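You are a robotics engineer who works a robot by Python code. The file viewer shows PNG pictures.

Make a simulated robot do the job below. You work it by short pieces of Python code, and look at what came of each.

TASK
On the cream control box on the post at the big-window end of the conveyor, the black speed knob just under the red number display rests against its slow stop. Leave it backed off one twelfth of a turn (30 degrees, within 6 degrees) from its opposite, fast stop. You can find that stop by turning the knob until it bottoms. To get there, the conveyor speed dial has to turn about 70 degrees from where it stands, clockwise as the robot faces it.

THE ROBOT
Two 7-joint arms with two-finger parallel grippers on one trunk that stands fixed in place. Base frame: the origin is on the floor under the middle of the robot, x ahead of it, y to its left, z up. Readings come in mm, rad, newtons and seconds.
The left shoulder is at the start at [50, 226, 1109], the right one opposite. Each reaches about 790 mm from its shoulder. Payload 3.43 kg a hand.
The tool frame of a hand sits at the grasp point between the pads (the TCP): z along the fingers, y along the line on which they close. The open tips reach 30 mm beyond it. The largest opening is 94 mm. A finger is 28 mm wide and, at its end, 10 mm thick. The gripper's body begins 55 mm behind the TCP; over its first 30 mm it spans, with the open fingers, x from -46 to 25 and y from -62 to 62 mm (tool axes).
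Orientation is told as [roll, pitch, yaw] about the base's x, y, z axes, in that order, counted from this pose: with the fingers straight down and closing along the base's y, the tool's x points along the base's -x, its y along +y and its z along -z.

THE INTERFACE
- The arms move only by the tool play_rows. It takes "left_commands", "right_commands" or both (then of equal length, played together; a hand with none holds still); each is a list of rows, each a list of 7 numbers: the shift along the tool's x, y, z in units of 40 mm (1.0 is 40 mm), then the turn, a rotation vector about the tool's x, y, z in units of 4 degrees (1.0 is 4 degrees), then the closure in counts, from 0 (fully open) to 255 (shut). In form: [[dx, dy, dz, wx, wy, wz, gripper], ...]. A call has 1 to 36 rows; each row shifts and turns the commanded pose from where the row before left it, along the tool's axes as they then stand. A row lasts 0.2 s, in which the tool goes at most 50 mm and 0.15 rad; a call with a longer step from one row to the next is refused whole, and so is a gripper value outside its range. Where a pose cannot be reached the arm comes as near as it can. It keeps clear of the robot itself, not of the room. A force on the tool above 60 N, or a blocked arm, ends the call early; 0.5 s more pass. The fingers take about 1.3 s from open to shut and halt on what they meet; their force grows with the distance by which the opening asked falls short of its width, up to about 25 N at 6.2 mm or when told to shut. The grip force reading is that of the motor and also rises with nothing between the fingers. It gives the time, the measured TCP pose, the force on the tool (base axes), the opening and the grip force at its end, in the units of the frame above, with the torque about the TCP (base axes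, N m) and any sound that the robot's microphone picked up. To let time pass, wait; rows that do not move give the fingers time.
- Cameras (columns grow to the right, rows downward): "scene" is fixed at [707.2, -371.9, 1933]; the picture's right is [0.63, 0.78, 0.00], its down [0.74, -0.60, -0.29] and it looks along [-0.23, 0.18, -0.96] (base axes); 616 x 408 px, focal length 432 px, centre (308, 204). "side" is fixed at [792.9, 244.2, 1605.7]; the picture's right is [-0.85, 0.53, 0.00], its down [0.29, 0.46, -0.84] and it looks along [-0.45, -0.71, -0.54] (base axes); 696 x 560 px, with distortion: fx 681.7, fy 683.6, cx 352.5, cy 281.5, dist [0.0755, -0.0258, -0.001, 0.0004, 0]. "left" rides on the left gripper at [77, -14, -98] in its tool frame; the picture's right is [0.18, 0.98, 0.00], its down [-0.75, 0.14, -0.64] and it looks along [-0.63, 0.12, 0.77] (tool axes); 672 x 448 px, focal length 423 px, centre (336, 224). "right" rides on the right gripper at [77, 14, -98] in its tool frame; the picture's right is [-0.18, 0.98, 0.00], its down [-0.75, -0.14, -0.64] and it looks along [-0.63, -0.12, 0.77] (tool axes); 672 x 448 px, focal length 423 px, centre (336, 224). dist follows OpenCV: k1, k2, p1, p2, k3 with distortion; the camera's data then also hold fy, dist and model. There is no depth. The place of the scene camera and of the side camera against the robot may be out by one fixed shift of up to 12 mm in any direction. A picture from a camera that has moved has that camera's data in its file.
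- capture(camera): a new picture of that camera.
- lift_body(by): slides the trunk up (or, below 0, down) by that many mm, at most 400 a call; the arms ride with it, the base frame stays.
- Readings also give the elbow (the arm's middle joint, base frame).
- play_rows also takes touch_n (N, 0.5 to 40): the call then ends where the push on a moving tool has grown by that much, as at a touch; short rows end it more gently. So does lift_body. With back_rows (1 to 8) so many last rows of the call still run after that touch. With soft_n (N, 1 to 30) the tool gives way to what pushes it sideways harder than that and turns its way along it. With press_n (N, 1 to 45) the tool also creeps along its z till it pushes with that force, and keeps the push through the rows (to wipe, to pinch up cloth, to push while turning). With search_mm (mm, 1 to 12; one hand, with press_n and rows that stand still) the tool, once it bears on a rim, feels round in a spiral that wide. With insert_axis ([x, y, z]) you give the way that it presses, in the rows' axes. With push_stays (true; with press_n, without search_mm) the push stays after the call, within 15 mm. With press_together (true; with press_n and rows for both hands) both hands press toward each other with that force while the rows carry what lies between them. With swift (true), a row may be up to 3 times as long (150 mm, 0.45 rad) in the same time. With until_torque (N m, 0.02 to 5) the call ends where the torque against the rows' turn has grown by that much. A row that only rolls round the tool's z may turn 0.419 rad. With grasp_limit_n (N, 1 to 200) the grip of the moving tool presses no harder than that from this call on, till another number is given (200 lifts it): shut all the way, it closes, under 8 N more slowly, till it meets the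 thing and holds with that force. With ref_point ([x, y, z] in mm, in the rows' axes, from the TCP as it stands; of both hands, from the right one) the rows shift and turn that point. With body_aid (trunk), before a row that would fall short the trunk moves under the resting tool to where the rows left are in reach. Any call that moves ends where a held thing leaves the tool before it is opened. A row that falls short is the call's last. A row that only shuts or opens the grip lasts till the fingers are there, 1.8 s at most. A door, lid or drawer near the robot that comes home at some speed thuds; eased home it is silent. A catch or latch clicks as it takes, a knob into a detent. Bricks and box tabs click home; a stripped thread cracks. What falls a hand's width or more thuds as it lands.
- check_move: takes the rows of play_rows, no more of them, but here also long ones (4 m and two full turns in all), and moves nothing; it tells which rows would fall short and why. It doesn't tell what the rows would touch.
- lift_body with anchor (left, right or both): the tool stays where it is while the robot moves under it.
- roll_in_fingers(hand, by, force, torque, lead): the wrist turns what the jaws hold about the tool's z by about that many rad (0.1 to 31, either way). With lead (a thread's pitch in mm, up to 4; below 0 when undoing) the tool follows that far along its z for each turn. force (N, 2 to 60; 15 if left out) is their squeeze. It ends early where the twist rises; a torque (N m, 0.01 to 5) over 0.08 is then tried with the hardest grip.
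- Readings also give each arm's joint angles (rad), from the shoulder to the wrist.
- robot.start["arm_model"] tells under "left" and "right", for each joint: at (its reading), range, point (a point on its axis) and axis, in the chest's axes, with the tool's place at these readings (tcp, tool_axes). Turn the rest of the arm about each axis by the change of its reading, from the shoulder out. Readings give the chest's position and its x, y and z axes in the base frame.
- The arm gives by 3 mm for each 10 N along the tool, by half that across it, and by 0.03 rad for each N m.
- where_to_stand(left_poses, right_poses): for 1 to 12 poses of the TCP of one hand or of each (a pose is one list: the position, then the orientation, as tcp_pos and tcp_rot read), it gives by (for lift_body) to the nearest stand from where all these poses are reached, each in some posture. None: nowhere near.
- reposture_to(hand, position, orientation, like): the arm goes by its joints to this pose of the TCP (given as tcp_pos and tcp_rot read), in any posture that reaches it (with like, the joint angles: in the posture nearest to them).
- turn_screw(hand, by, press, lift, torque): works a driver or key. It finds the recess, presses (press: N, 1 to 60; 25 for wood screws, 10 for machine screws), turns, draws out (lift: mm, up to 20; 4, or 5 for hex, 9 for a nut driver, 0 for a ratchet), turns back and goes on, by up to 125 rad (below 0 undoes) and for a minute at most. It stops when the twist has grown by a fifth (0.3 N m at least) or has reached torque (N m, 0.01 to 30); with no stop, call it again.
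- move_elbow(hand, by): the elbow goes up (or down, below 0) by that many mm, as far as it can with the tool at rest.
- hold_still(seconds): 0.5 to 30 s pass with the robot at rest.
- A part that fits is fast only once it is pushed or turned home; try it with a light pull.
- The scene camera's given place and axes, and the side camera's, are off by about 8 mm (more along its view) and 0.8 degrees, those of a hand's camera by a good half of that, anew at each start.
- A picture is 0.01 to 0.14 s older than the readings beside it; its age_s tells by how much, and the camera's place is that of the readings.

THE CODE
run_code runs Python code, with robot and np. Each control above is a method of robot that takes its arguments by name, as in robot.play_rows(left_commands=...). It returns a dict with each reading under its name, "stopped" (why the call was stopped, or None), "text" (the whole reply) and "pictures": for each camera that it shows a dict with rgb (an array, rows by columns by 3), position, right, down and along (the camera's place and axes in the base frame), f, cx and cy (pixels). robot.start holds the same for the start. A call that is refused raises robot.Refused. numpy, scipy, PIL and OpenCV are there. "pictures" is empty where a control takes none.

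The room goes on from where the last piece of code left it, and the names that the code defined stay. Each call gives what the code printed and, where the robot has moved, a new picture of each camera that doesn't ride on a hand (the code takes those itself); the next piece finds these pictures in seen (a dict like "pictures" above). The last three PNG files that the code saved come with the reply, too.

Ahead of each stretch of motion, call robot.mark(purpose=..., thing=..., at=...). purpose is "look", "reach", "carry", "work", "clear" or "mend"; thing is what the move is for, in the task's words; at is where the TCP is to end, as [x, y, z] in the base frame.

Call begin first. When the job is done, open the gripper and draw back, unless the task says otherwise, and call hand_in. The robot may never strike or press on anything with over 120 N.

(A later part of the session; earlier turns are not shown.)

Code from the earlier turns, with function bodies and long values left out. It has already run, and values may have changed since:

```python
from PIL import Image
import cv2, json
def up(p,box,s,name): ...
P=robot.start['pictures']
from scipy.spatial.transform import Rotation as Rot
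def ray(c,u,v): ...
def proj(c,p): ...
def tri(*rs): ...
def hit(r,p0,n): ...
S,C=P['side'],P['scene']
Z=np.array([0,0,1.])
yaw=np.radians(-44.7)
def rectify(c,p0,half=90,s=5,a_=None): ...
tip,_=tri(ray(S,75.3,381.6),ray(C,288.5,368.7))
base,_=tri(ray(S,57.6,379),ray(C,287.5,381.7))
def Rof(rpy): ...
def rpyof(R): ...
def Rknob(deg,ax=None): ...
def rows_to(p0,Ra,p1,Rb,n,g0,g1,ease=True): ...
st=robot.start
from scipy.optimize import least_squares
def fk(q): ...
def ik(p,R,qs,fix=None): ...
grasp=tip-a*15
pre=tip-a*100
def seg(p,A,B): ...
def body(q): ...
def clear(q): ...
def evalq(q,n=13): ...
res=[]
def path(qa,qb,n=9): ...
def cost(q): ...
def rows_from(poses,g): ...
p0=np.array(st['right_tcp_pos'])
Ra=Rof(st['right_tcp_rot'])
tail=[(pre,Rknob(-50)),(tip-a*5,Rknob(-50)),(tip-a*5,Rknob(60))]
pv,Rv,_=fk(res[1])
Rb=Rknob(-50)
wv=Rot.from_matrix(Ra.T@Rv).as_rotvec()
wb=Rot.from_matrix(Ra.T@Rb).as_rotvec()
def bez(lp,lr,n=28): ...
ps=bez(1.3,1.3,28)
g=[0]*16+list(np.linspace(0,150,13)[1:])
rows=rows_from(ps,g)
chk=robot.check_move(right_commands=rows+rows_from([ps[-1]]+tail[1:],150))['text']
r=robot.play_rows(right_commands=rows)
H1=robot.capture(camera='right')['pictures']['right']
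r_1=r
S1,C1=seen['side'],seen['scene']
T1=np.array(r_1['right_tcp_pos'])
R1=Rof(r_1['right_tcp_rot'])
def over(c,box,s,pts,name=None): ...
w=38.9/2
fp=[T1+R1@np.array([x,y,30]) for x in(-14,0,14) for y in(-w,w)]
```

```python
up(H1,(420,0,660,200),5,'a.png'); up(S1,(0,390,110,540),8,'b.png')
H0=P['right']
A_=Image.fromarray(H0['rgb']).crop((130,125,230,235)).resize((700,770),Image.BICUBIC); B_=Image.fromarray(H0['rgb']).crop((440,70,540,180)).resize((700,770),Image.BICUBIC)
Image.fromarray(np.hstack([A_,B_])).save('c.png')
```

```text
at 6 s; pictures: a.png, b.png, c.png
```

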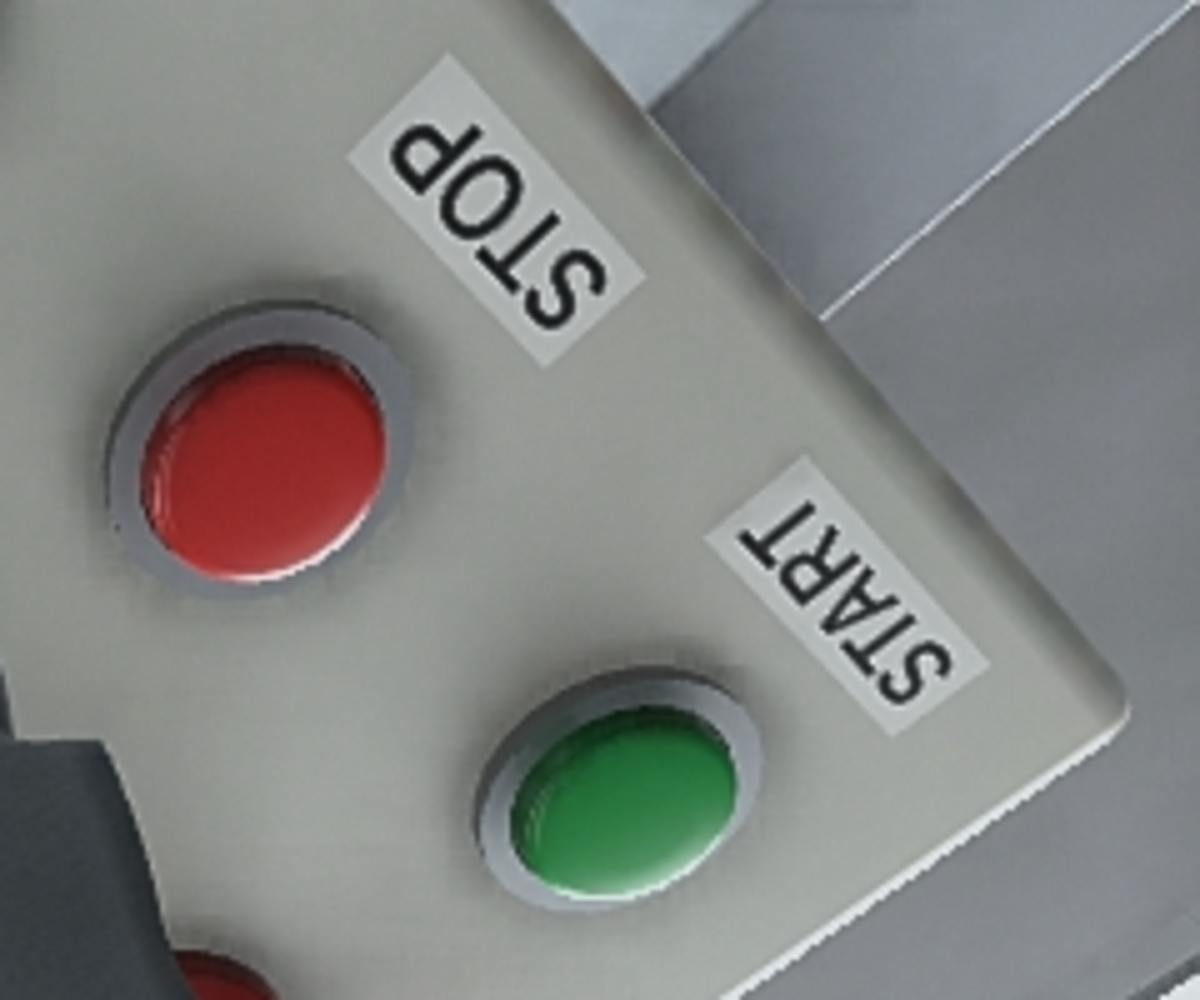

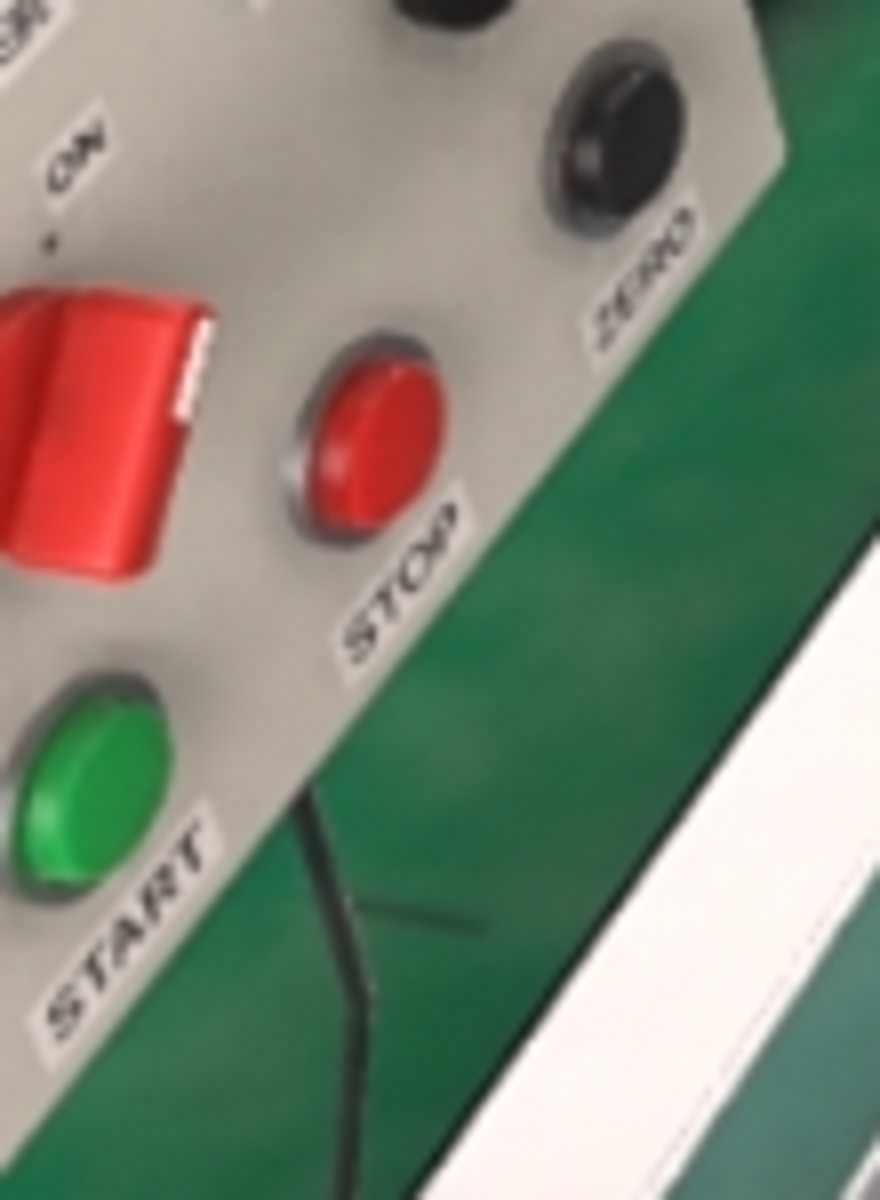

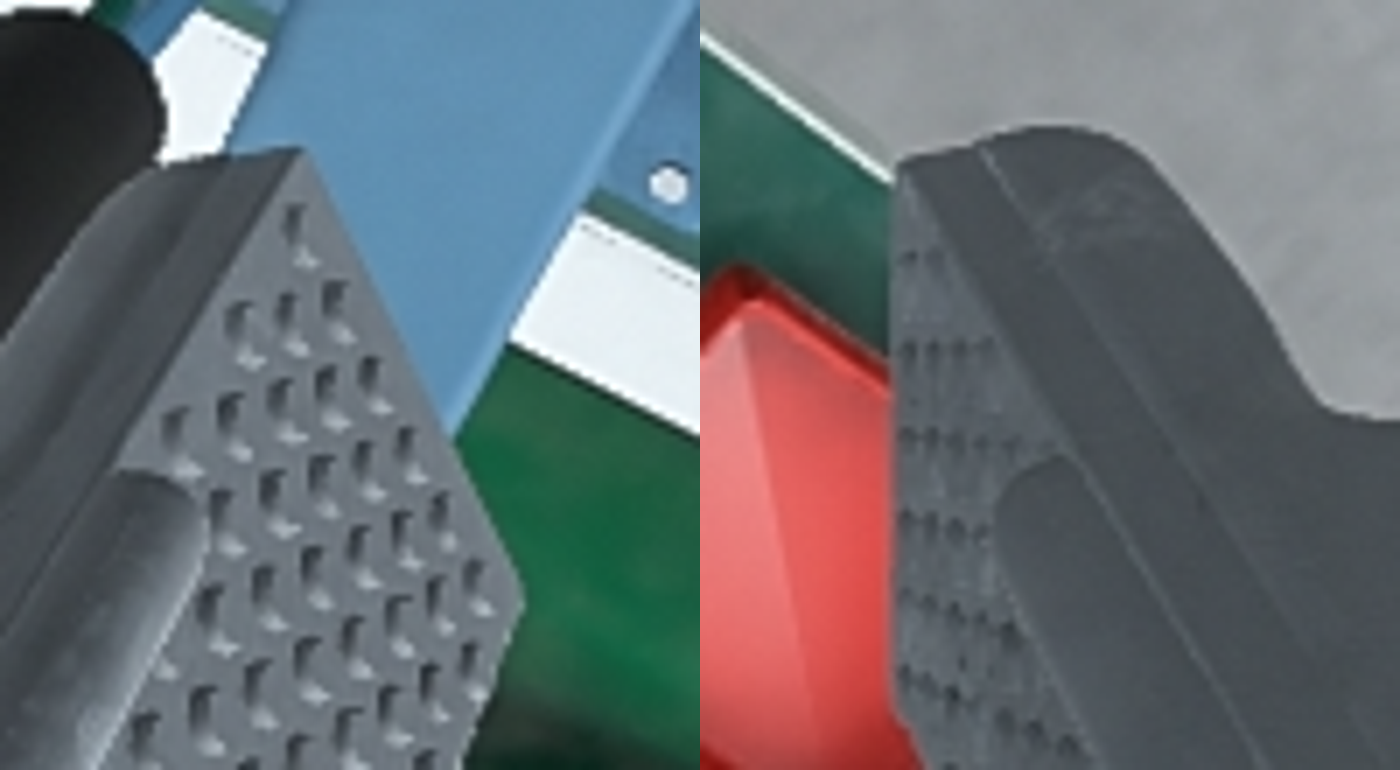

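```python
T0=np.array(st['right_tcp_pos']); R_0=Rof(st['right_tcp_rot'])
views={'H0':(T0,R_0,94.1),'H1':(T1,R1,38.9)}
cpos=R1.T@(H1['position']-T1); cax=R1.T@np.stack([H1['right'],H1['down'],H1['along']],1)
print('H0 cam in tool',R_0.T@(H0['position']-T0))
par={}; prior={}
def add(n,v,s=None):
    par[n]=np.atleast_1d(np.array(v,float))
    if s is not None: prior[n]=(par[n].copy(),s)
for c,sp,sr in(('S',9,.012),('C',9,.012),('H',3.5,.007)): add(c+'p',[0,0,0],sp); add(c+'r',[0,0,0],sr)
add('fin',[14,1.5,30],np.array([.5,1.5,.7])); add('yaw',yaw,0.015); add('K',base); add('rd',22); add('ad',50,2); add('h',24); add('wl',[2,16]); add('th',-50)
add('stop',[-62,-34]); add('start',[-115,-80]); add('lv',[-80,-92]); add('disp',[-62,30,62,95]); add('fast',[17,39,26,17])
for n,v in(('w1',(679,-497,755)),('w2',(723,-454,755)),('w3',(528,-438,749)),('lev',(436,-594,1116))): add(n,v)
def cam(x,n):
    if n in'SC':
        c=dict(S if n=='S' else C); D=Rot.from_rotvec(x[n+'r']).as_matrix(); c['position']=c['position']+x[n+'p']
        for k in('right','down','along'): c[k]=D@c[k]
        return c
    T,R,_=views[n]; A=R@Rot.from_rotvec(x['Hr']).as_matrix()@cax
    return dict(position=T+R@(cpos+x['Hp']),right=A[:,0],down=A[:,1],along=A[:,2],f=423.2,cx=336.,cy=224.)
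def axis(x): return np.array([np.cos(x['yaw'][0]),np.sin(x['yaw'][0]),0])
def pan(x,u,v,h=0): A=axis(x); return x['K']+u*np.cross(A,Z)+v*Z-h*A
def pol(x,r,d,h=0): return pan(x,r*np.sin(np.radians(d)),r*np.cos(np.radians(d)),h)
def fing(vw,sx,sy): 
    T,R,w=views[vw]; return lambda x:T+R@np.array([sx*x['fin'][0],sy*(w/2+x['fin'][1]),x['fin'][2]])
obs=[]
def ob(c,f,uv,o=(0,0),s=1,sig=0.5): obs.append((c,f,np.array(uv,float)/s+o,sig))
ob('H0',fing('H0',1,-1),(302,148),(130,125),7,.8); ob('H0',fing('H0',-1,-1),(526,597),(130,125),7,.8)
ob('H0',fing('H0',1,1),(197,163),(440,70),7,.8); ob('H0',fing('H0',-1,1),(193,705),(440,70),7,1.2)
o=(220,70); so=(30,340); co=(250,270)
ob('H1',fing('H1',1,-1),(163,310),o,5,.8); ob('H1',fing('H1',-1,-1),(282,650),o,5,3); ob('H1',fing('H1',1,1),(793,193),o,5,.8)
ob('S',fing('H1',-1,-1),(574,203),so,6,.7); ob('S',fing('H1',-1,1),(531,428),so,6,.7)
ob('C',fing('H1',-1,-1),(265,540),co,8,.8); ob('C',fing('H1',1,1),(297,542),co,8,.6); ob('C',fing('H1',-1,1),(385,551),co,8,1)
FD=lambda x:pol(x,x['rd'][0],x['ad'][0]); MD=lambda x:pol(x,x['rd'][0],0); SD=lambda x:pol(x,x['rd'][0],-x['ad'][0])
WI=lambda x:pol(x,x['wl'][0],x['th'][0],x['h'][0]); WO=lambda x:pol(x,x['wl'][1],x['th'][0],x['h'][0])
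ob('H1',FD,(323,251),o,5,.3); ob('H1',MD,(408,390),o,5,.3); ob('H1',WI,(538,388),o,5); ob('H1',WO,(560,498),o,5)
ob('S',FD,(197,122),so,6,.3); ob('S',MD,(136,146),so,6,.3); ob('S',SD,(93,235),so,6,.3); ob('S',WI,(272,250),so,6); ob('S',WO,(226,252),so,6)
ob('C',lambda x:pan(x,0,0,x['h'][0]),(306,785),co,8,.8)
def lab(n,i,j):
    if n in('stop','start'): return lambda x:pan(x,x[n][i],x['lv'][j])
    return lambda x:pan(x,x[n][i],x[n][2+j])
IJ=((0,0),(1,0),(1,1),(0,1))
for n,hh,ss in(('stop',((544,368),(346,157),(448,52),(646,277)),((332,640),(456,482),(476,527),(352,688))),('start',((893,737),(704,538),(805,455),(991,664)),((27,1027),(203,797),(224,843),(50,1075)))):
    for ij,h_,s_ in zip(IJ,hh,ss): ob('H1',lab(n,*ij),h_,(420,0),5,.4); ob('S',lab(n,*ij),s_,(0,390),8,.6)
for ij,h_ in zip(IJ,((254,318),(75,193),(122,131),(299,260))): ob('H1',lab('fast',*ij),h_,o,5,.4)
ob('S',lab('disp',1,1),(211,178),(0,250),4); ob('S',lab('disp',1,0),(240,277),(0,250),4); ob('S',lab('disp',0,0),(31,486),(0,250),4)
ob('H1',lab('disp',0,0),(607,862),o,5); ob('H1',lab('disp',0,1),(621,541),(0,0),2)
for n,s_,c_,h_ in(('w1',(150,513),(256,360),(323,170)),('w2',(129,549),(279.5,363),(353,188)),('w3',(258,499),(239,298),(343,73)),('lev',(253,233),(118,295),(96,187))):
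    f=lambda x,n=n:x[n]; ob('S',f,s_,sig=1.5); ob('C',f,c_,sig=1.5); ob('H0',f,h_,sig=1.5)
def solve(show=True):
    ks=list(par); ix=np.cumsum([0]+[len(par[k]) for k in ks])
    un=lambda v:{k:v[ix[i]:ix[i+1]] for i,k in enumerate(ks)}
    def f(v):
        x=un(v); cs={n:cam(x,n) for n in['S','C',*views]}
        return np.concatenate([(proj(cs[c],g(x))-uv)/sg for c,g,uv,sg in obs]+[(x[k]-m)/s for k,(m,s) in prior.items()])
    s=least_squares(f,np.concatenate([par[k] for k in ks]),x_scale='jac'); x=un(s.x); sd=un(np.sqrt(np.diag(np.linalg.inv(s.jac.T@s.jac))))
    if show:
        for k in ks: print(k,x[k],'+-',sd[k])
        print('chi2',2*s.cost,len(s.fun)-len(s.x),[(i,obs[i][0],s.fun[2*i:2*i+2].round(1)) for i in range(len(obs)) if np.abs(s.fun[2*i:2*i+2]).max()>1.8])
    return x
X=solve(); print('yaw',np.degrees(X['yaw']),'knob base in tool',R1.T@(X['K']-T1))
```

```text
H0 cam in tool [ 77.502  12.7   -98.078]
Sp [-4.006 -1.747  3.883] +- [3.976 5.161 4.233]
Sr [ 0.005  0.004 -0.007] +- [0.005 0.003 0.005]
Cp [-3.683  9.718 -3.602] +- [4.902 5.092 5.938]
Cr [ 0.012 -0.01  -0.003] +- [0.006 0.006 0.008]
Hp [-5.795  4.32   3.251] +- [0.615 0.485 1.05 ]
Hr [0.002 0.002 0.005] +- [0.003 0.004 0.001]
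fin [14.028  1.353 29.7  ] +- [0.162 0.247 0.63 ]
yaw [-0.785] +- [0.005]
K [ 747.166 -428.508 1099.053] +- [0.755 0.65  0.437]
rd [21.401] +- [0.296]
ad [49.661] +- [0.743]
h [23.05] +- [0.387]
wl [ 3.118 15.734] +- [0.367 0.398]
th [-49.216] +- [1.277]
stop [-60.132 -30.048] +- [0.491 0.33 ]
start [-123.604  -87.381] +- [0.903 0.659]
lv [-78.914 -89.859] +- [0.581 0.639]
disp [-60.331  29.29   61.089  94.092] +- [0.465 0.657 0.562 0.739]
fast [17.621 39.019 24.449 15.974] +- [0.217 0.297 0.4   0.376]
w1 [ 674.382 -486.151  763.317] +- [1.904 2.623 4.425]
w2 [ 718.41  -443.999  762.54 ] +- [1.879 2.557 4.337]
w3 [ 526.616 -426.704  758.237] +- [1.833 2.312 4.554]
lev [ 436.105 -574.079 1124.316] +- [1.49  2.08  2.596]
chi2 38.36104047465599 84 []
yaw [-44.964] knob base in tool [-21.173  -4.781 103.964]
at 6 s; pictures: none, as the robot has not moved
```

```python
a=np.array([np.cos(np.radians(-45)),np.sin(np.radians(-45)),0]); rt=np.cross(a,Z); K=X['K'].copy()
robot.mark(purpose='reach',thing='black speed knob',at=(K-a*38).tolist())
rows=rows_to(T1,R1,K-a*63,Rknob(-50),5,150,175)
r=robot.play_rows(right_commands=rows); r_2=r
def show(r): print({k:v for k,v in r.items() if k not in('pictures','text') and not k.startswith(('left','chest axes','trunk'))})
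show(r)
H2=robot.capture(camera='right')['pictures']['right']; S2=robot.capture(camera='side')['pictures']['side']; C2=robot.capture(camera='scene')['pictures']['scene']
T2=np.array(r['right_tcp_pos']); R2=Rof(r['right_tcp_rot']); views['H2']=(T2,R2,r['right_gripper_width'])
print('cam in tool',R2.T@(H2['position']-T2))
pts=[f(X) for f in(FD,MD,SD,WI,WO)]+[lab('fast',*ij)(X) for ij in IJ]+[lab('disp',*ij)(X) for ij in IJ]+[fing('H2',i,j)(X) for i in(1,-1) for j in(1,-1)]
over(dict(cam(X,'H2'),rgb=H2['rgb']),(200,30,440,250),5,pts,'a.png'); over(dict(cam(X,'S'),rgb=S2['rgb']),(30,330,170,430),8,pts,'b.png'); over(dict(cam(X,'C'),rgb=C2['rgb']),(250,320,320,400),10,pts,'c.png')
for p in pts: print(((proj(cam(X,'H2'),p)-(200,30))*5).round(0),end=' ')
```

```text
{'stopped': None, 'time': 7.3, 'right_tcp_pos': [701.6, -383.3, 1098.4], 'right_tcp_rot': [-1.574, -0.698, 0.776], 'right_ft_force': [-1.2, 0.8, 0.0], 'right_wrist_torque': [0.01, 0.0, 0.0], 'right_gripper_width': 30.8, 'right_grasp_force': 0.1, 'right_joint angles': [1.11, 0.435, -0.675, 1.178, -0.553, -1.23, 0.279], 'right_elbow': [309.5, -343.0, 997.3], "right joints allow a turn about the tool's z of": [3.142, -4.189], 'chest position': [-0.3, 0.6, 1107.9]}
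cam in tool [ 75.713  15.662 -98.46 ]
[371. 434.] [480. 609.] [682. 655.] [632. 606.] [663. 748.] [287. 516.] [ 59. 361.] [112. 280.] [343. 443.] [ 723. 1178.] [-41. 726.] [-196.  946.] [ 538. 1335.] [830. 407.] [321. 498.] [887. 769.] [434. 840.]
at 7 s; pictures: scene, side, a.png, b.png, c.png
```

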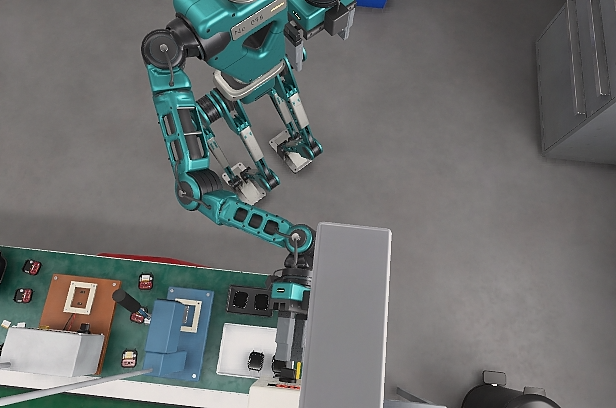

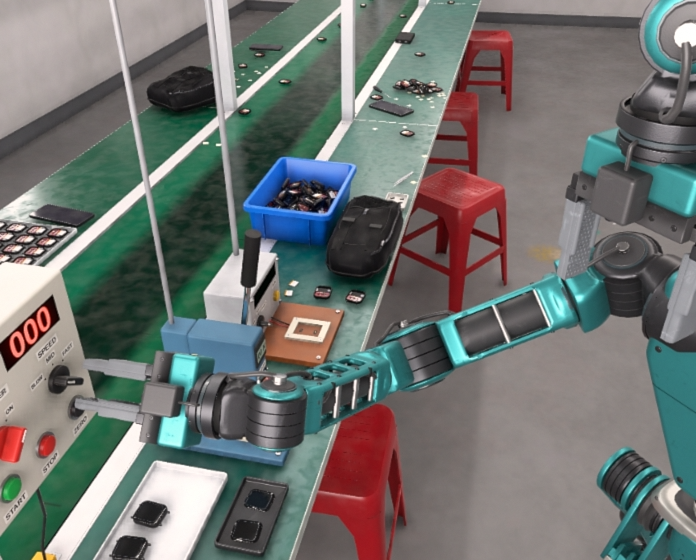

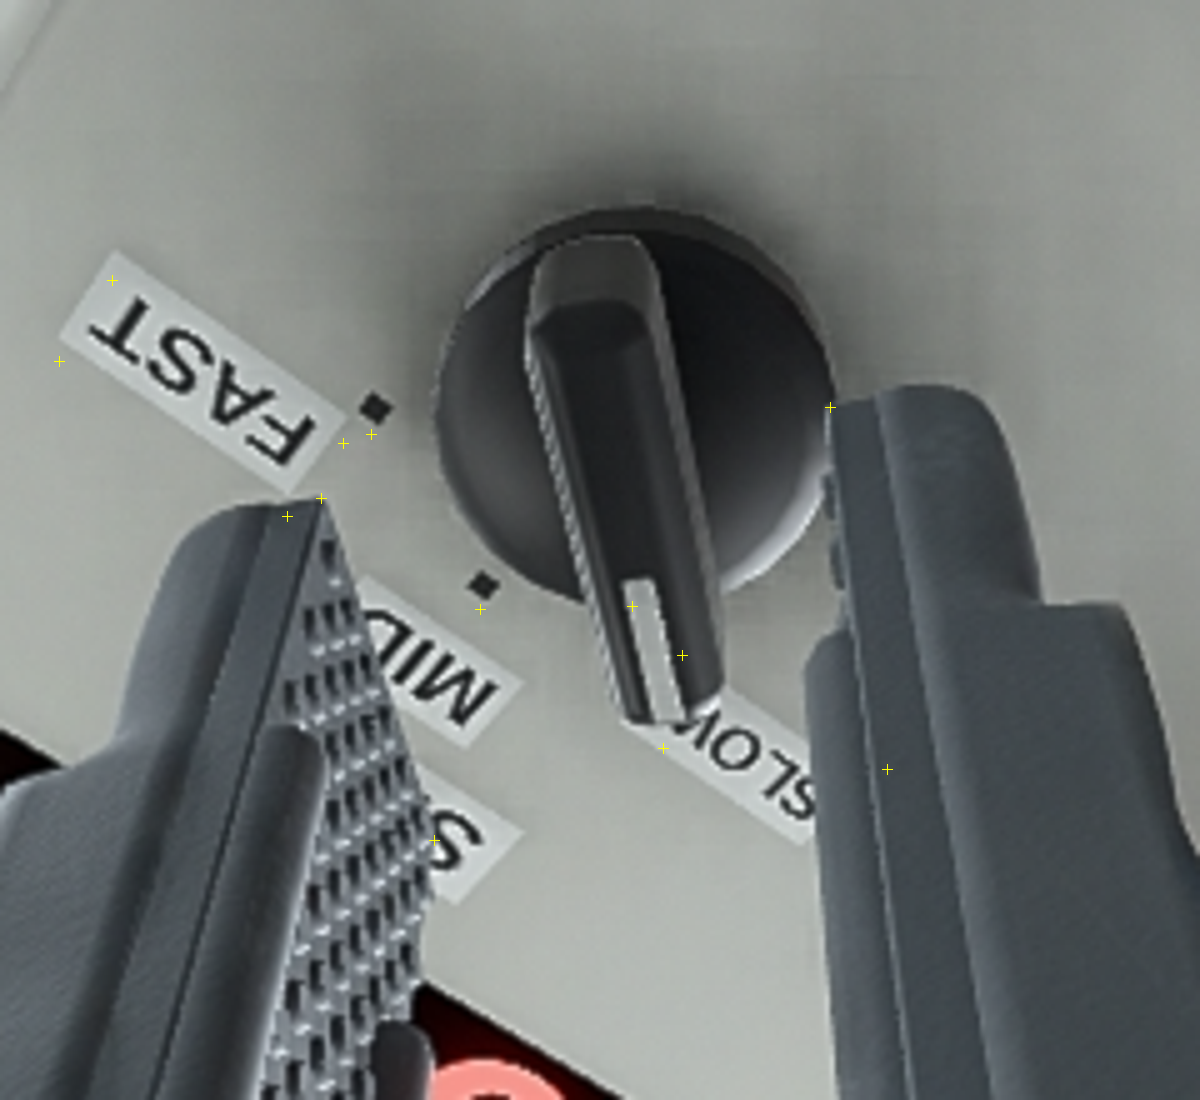

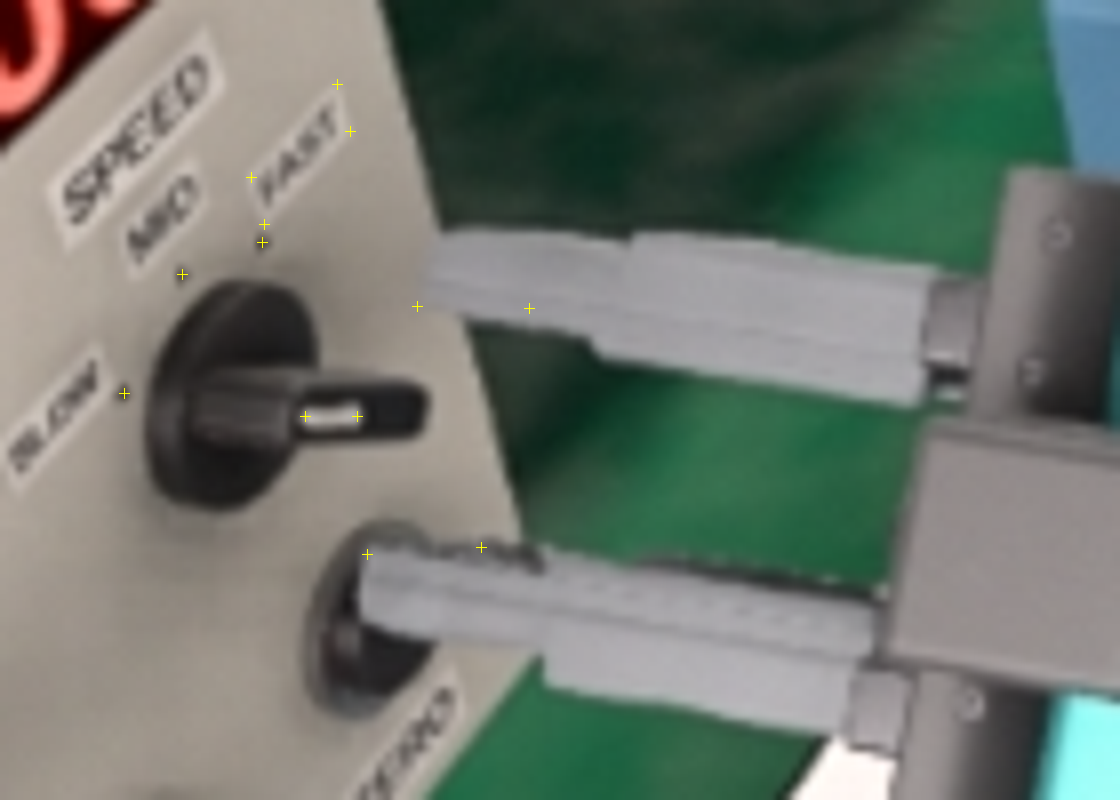

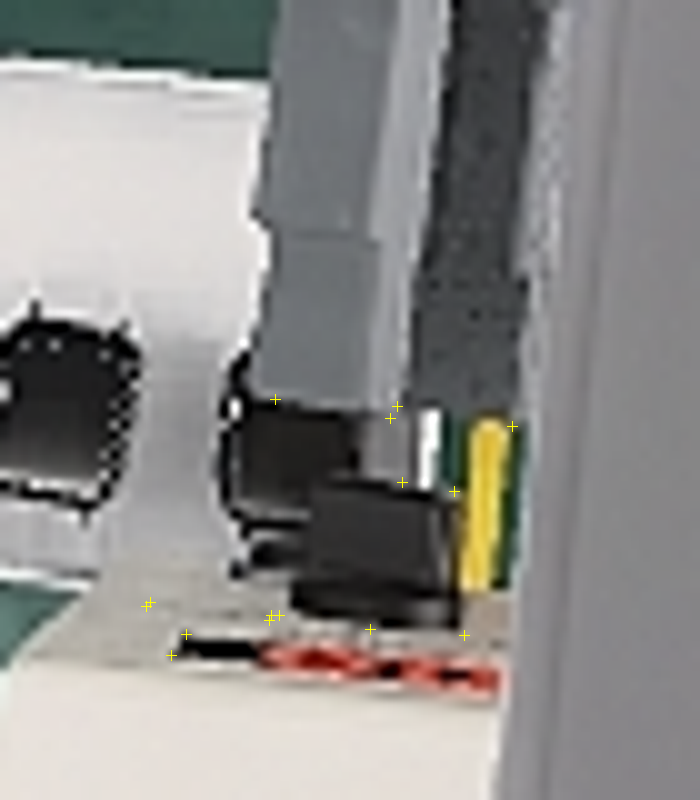

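```python
for vw in views: add('d'+vw,[0]*6,np.array([.7,.7,.7,.0015,.0015,.0015]))
def vpose(x,vw):
    T,R,w=views[vw]; d=x.get('d'+vw,np.zeros(6)); return T+d[:3],R@Rot.from_rotvec(d[3:]).as_matrix(),w
_cam=cam
def cam(x,n):
    if n in('S','C'): return _cam(x,n)
    T,R,_=vpose(x,n); A=R@Rot.from_rotvec(x['Hr']).as_matrix()@cax
    return dict(position=T+R@(cpos+x['Hp']),right=A[:,0],down=A[:,1],along=A[:,2],f=423.2,cx=336.,cy=224.)
def fing(vw,sx,sy):
    def f(x):
        T,R,w=vpose(x,vw); return T+R@np.array([sx*x['fin'][0],sy*(w/2+x['fin'][1]),x['fin'][2]])
    return f
cpos=np.array([77.,14,-98])
for i,sp in enumerate((('H0',1,-1),('H0',-1,-1),('H0',1,1),('H0',-1,1),('H1',1,-1),('H1',-1,-1),('H1',1,1),('H1',-1,-1),('H1',-1,1),('H1',-1,-1),('H1',1,1),('H1',-1,1))):
    obs[i]=(obs[i][0],fing(*sp),*obs[i][2:])
o2=(200,30)
ob('H2',FD,(376,409),o2,5,.3); ob('H2',MD,(484,585),o2,5,.3); ob('H2',WI,(638,580),o2,5); ob('H2',WO,(668,719),o2,5)
for ij,h_ in zip(IJ,((288,495),(58,337),(114,249),(348,417))): ob('H2',lab('fast',*ij),h_,o2,5,.4)
ob('H2',fing('H2',1,-1),(324,498),o2,5,.8); ob('H2',fing('H2',1,1),(828,405),o2,5,.8)
ob('S',fing('H2',-1,-1),(420,303),(30,330),8,.7); ob('S',fing('H2',-1,1),(367,550),(30,330),8,.7)
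ob('C',fing('H2',1,1),(400,405),(250,320),10,.8); ob('C',fing('H2',-1,1),(512,420),(250,320),10,.8)
X=solve(); Tt,Rt,_=vpose(X,'H2')
print('yaw',np.degrees(X['yaw']),'knob base in tool',Rt.T@(X['K']-Tt),'top',Rt.T@(pan(X,0,0,X['h'][0])-Tt),'axis',Rt.T@axis(X))
c2=dict(cam(X,'H2'),rgb=H2['rgb'])
im=np.hstack([rectify(c2,X['K'],30,10),rectify(c2,pan(X,0,0,X['h'][0]),30,10)]).copy()
for cx in(300,900): cv2.circle(im,(cx,300),160,(255,255,0),1); cv2.drawMarker(im,(cx,300),(255,255,0)); cv2.line(im,(cx,300),(int(cx-250*np.sin(np.radians(50))),int(300-250*np.cos(np.radians(50)))),(255,0,0),1)
Image.fromarray(im).save('a.png')
```

```text
Sp [-4.072 -3.171  2.852] +- [3.964 4.873 3.868]
Sr [ 0.005  0.003 -0.007] +- [0.005 0.003 0.005]
Cp [-3.491  9.223 -3.854] +- [4.884 5.155 5.825]
Cr [ 0.012 -0.01  -0.002] +- [0.006 0.006 0.008]
Hp [-4.416  4.625  2.284] +- [0.591 0.472 0.965]
Hr [0.002 0.004 0.005] +- [0.003 0.004 0.002]
fin [13.993  1.233 29.687] +- [0.152 0.182 0.637]
yaw [-0.785] +- [0.005]
K [ 747.21  -429.088 1098.184] +- [0.781 0.739 0.58 ]
rd [21.315] +- [0.221]
ad [49.601] +- [0.542]
h [23.023] +- [0.371]
wl [ 3.208 15.56 ] +- [0.278 0.305]
th [-49.297] +- [0.867]
stop [-60.119 -30.063] +- [0.447 0.309]
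start [-123.511  -87.336] +- [0.806 0.592]
lv [-78.829 -89.768] +- [0.481 0.532]
disp [-60.196  29.309  60.975  93.911] +- [0.425 0.652 0.487 0.65 ]
fast [17.583 39.088 24.656 15.839] +- [0.152 0.237 0.3   0.275]
w1 [ 674.483 -486.469  762.513] +- [1.955 2.742 4.51 ]
w2 [ 718.481 -444.287  761.834] +- [1.911 2.666 4.411]
w3 [ 526.691 -427.061  757.321] +- [1.899 2.424 4.633]
lev [ 436.477 -574.644 1123.585] +- [1.56  2.236 2.639]
dH0 [ 0.018 -0.18   0.132  0.    -0.     0.   ] +- [0.691 0.683 0.689 0.001 0.001 0.001]
dH1 [-0.032 -0.45  -0.865  0.     0.001  0.   ] +- [0.528 0.512 0.511 0.001 0.001 0.001]
dH2 [ 0.06   0.593  0.738 -0.    -0.    -0.   ] +- [0.534 0.517 0.512 0.001 0.001 0.001]
chi2 49.319261641826415 112 []
yaw [-44.987] knob base in tool [ 0.614  0.947 65.005] top [ 0.777  0.734 41.984] axis [-0.007  0.009  1.   ]
at 7 s; pictures: a.png
```

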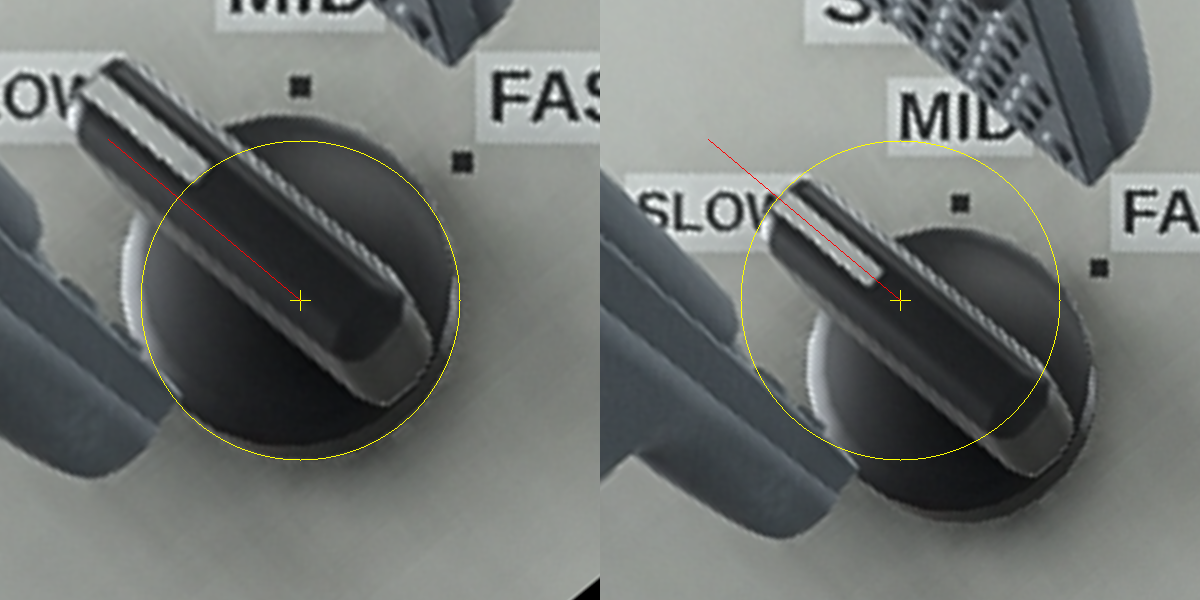

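```python
K=X['K'].copy(); a=axis(X); rt=np.cross(a,Z)
rows=rows_to(Tt,Rt,K-a*38.5,Rknob(-49.8),5,175,195)
r=robot.play_rows(right_commands=rows,touch_n=6); show(r)
assert r['stopped'] is None
r=robot.play_rows(right_commands=[[0,0,0,0,0,0,255]]); show(r); r_3=r
H3=robot.capture(camera='right')['pictures']['right']
def roll(r):
    x=-Rof(r['right_tcp_rot'])[:,0]; return np.degrees(np.arctan2(x@rt,x@Z))
print('roll',roll(r),Rof(r['right_tcp_rot']).T@(K-r['right_tcp_pos']))
up(H3,(0,0,672,448),2,'a.png')
```

```text
{'stopped': None, 'time': 9.1, 'right_tcp_pos': [719.6, -402.6, 1096.8], 'right_tcp_rot': [-1.571, -0.705, 0.793], 'right_ft_force': [-0.1, -1.2, 0.1], 'right_wrist_torque': [0.03, 0.01, 0.0], 'right_gripper_width': 23.5, 'right_grasp_force': 0.0, 'right_joint angles': [1.148, 0.429, -0.668, 1.056, -0.548, -1.119, 0.311], 'right_elbow': [312.8, -343.9, 1010.5], "right joints allow a turn about the tool's z of": [3.142, -4.189], 'chest position': [-0.3, 0.5, 1107.9]}
{'stopped': None, 'time': 10.0, 'right_tcp_pos': [719.6, -402.4, 1097.2], 'right_tcp_rot': [-1.566, -0.704, 0.786], 'right_ft_force': [-0.1, -0.4, 0.7], 'right_mean force': [0.1, 0.0, -0.21], 'right_wrist_torque': [-0.03, -0.07, -0.01], 'right_gripper_width': 8.7, 'right_grasp_force': 24.6, 'right_joint angles': [1.152, 0.426, -0.668, 1.051, -0.55, -1.124, 0.309], 'right_elbow': [311.3, -341.7, 1011.9], "right joints allow a turn about the tool's z of": [3.142, -4.189], 'chest position': [-0.4, 0.5, 1107.9]}
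roll -49.6637692472983 [-1.117 -0.527 38.393]
at 10 s; pictures: scene, side, a.png
```

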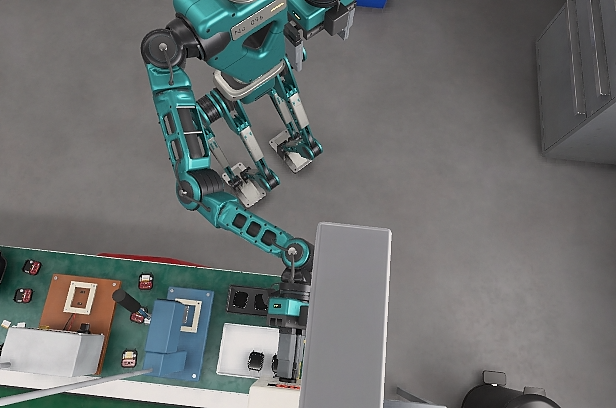

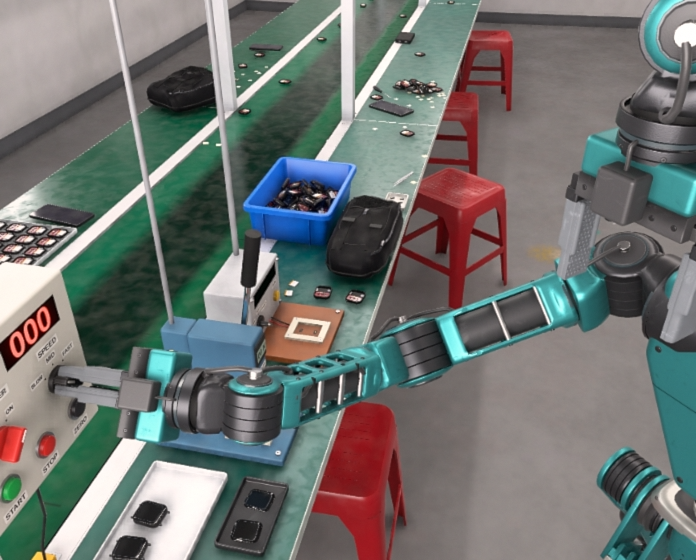

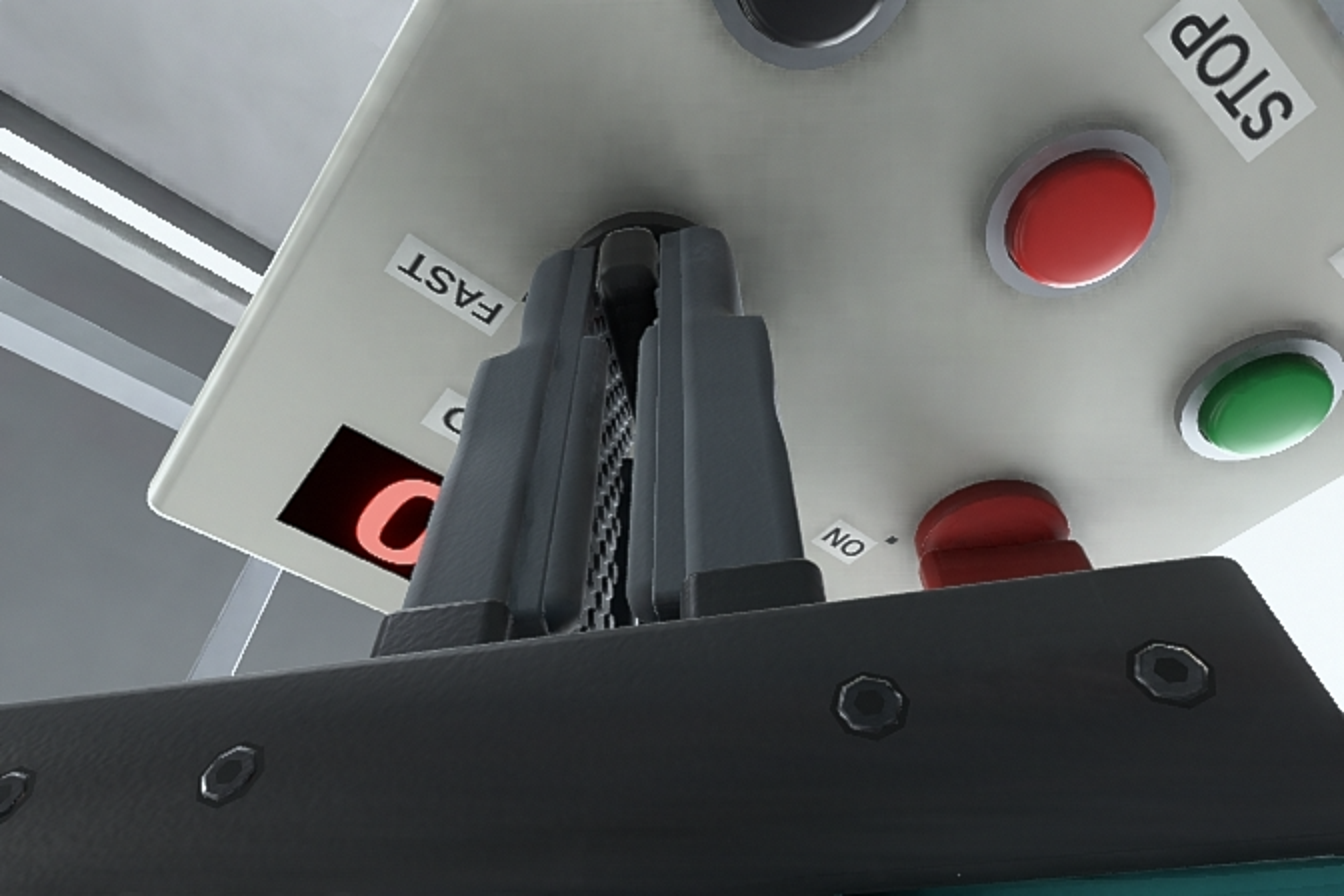

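```python
robot.mark(purpose='work',thing='black speed knob',at=r_3['right_tcp_pos'])
degs=[3,6]+[8]*9+[6,4,2,1.5]+[0.9]*21
print(sum(degs),len(degs))
r=robot.play_rows(right_commands=[[0,0,0,0,0,d/4,255] for d in degs],until_torque=0.25); show(r); r_4=r
print('roll',roll(r),'torque about axis',np.array(r['right_wrist_torque'])@a)
H4=robot.capture(camera='right')['pictures']['right']; up(H4,(0,0,672,448),2,'a.png')
```

```text
113.4 36
{'stopped': 'stopped in row 23 (right hand): the torque grew by the amount asked; the commanded pose is now the measured one', 'time': 15.0, 'right_tcp_pos': [721.0, -402.1, 1097.3], 'right_tcp_rot': [1.571, -0.698, -2.353], 'right_ft_force': [2.9, 2.0, 0.8], 'right_wrist_torque': [-0.03, 0.03, -0.04], 'right_gripper_width': 8.7, 'right_grasp_force': 24.9, 'right_joint angles': [1.056, 0.248, -0.286, 1.045, -0.815, -0.993, 1.873], 'right_elbow': [316.8, -292.2, 984.6], "right joints allow a turn about the tool's z of": [1.222, -5.934], 'chest position': [0.7, 1.0, 1109.8], 'heard': 'click, click', 'stopped in row 23 (right hand)': 'the torque grew by the amount asked; the commanded pose is now the measured one'}
roll 50.00742176772111 torque about axis -0.042426405768568515
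at 15 s; pictures: scene, side, a.png
```

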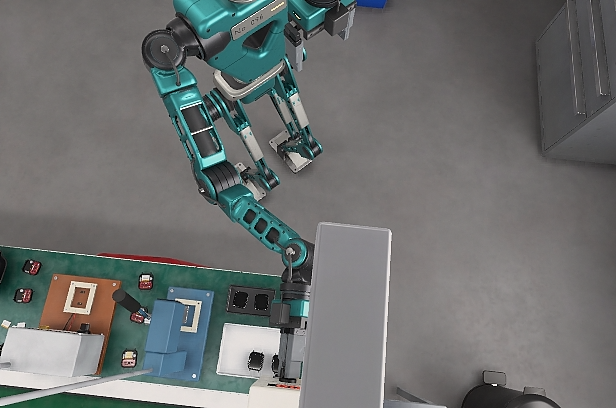

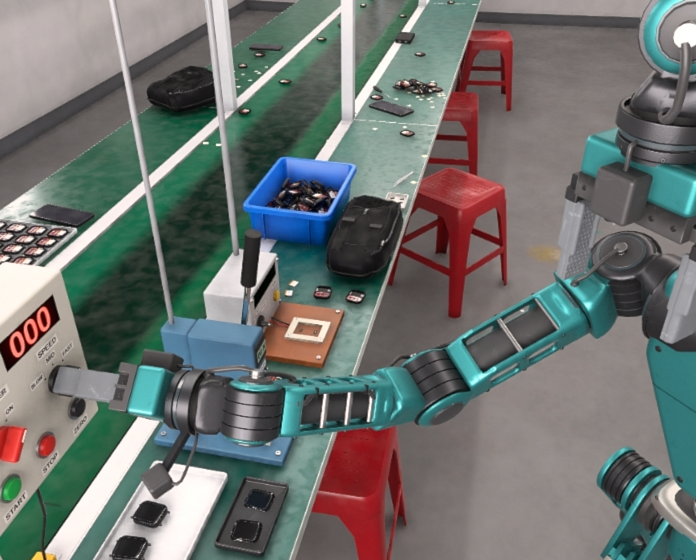

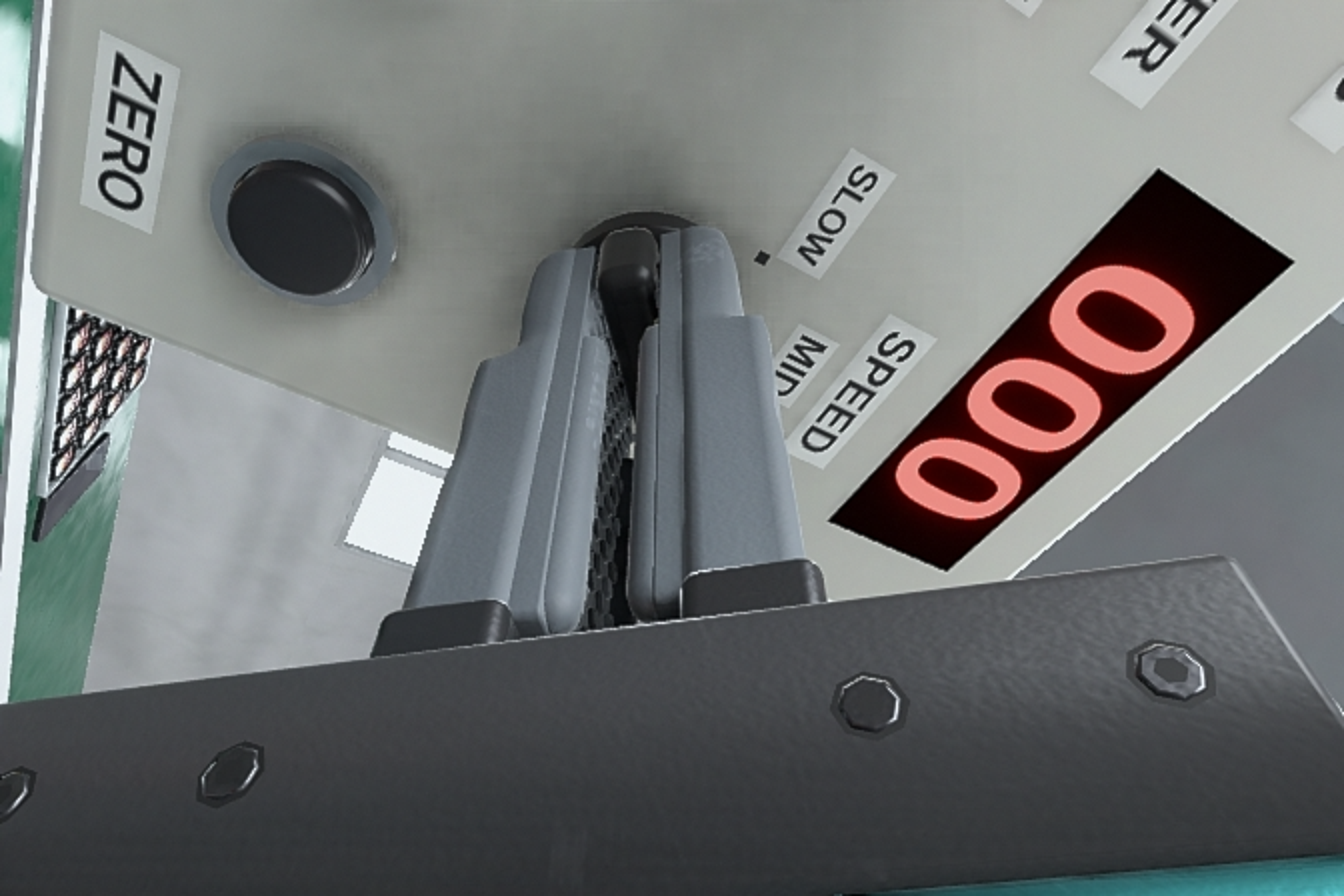

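```python
robot.mark(purpose='work',thing='black speed knob',at=r_4['right_tcp_pos'])
degs=[2,4,6,6,6,4,2]
r=robot.play_rows(right_commands=[[0,0,0,0,0,-d/4,255] for d in degs]); show(r); r_5=r
print('roll',roll(r),'back by',roll(r_4)-roll(r),'torque about axis',np.array(r['right_wrist_torque'])@a)
H5=robot.capture(camera='right')['pictures']['right']; up(H5,(0,0,672,448),2,'a.png')
```

```text
{'stopped': None, 'time': 16.6, 'right_tcp_pos': [720.7, -402.4, 1097.0], 'right_tcp_rot': [1.565, -1.219, -2.349], 'right_ft_force': [-0.5, 0.2, -0.2], 'right_wrist_torque': [0.12, 0.11, 0.01], 'right_gripper_width': 8.7, 'right_grasp_force': 25.4, 'right_joint angles': [1.075, 0.298, -0.391, 1.044, -0.744, -1.033, 1.4], 'right_elbow': [315.7, -307.3, 987.3], "right joints allow a turn about the tool's z of": [1.745, -5.411], 'chest position': [0.3, 0.9, 1109.9]}
roll 20.15599502465582 back by 29.851426743065293 torque about axis 0.007108146242231481
at 17 s; pictures: scene, side, a.png
```

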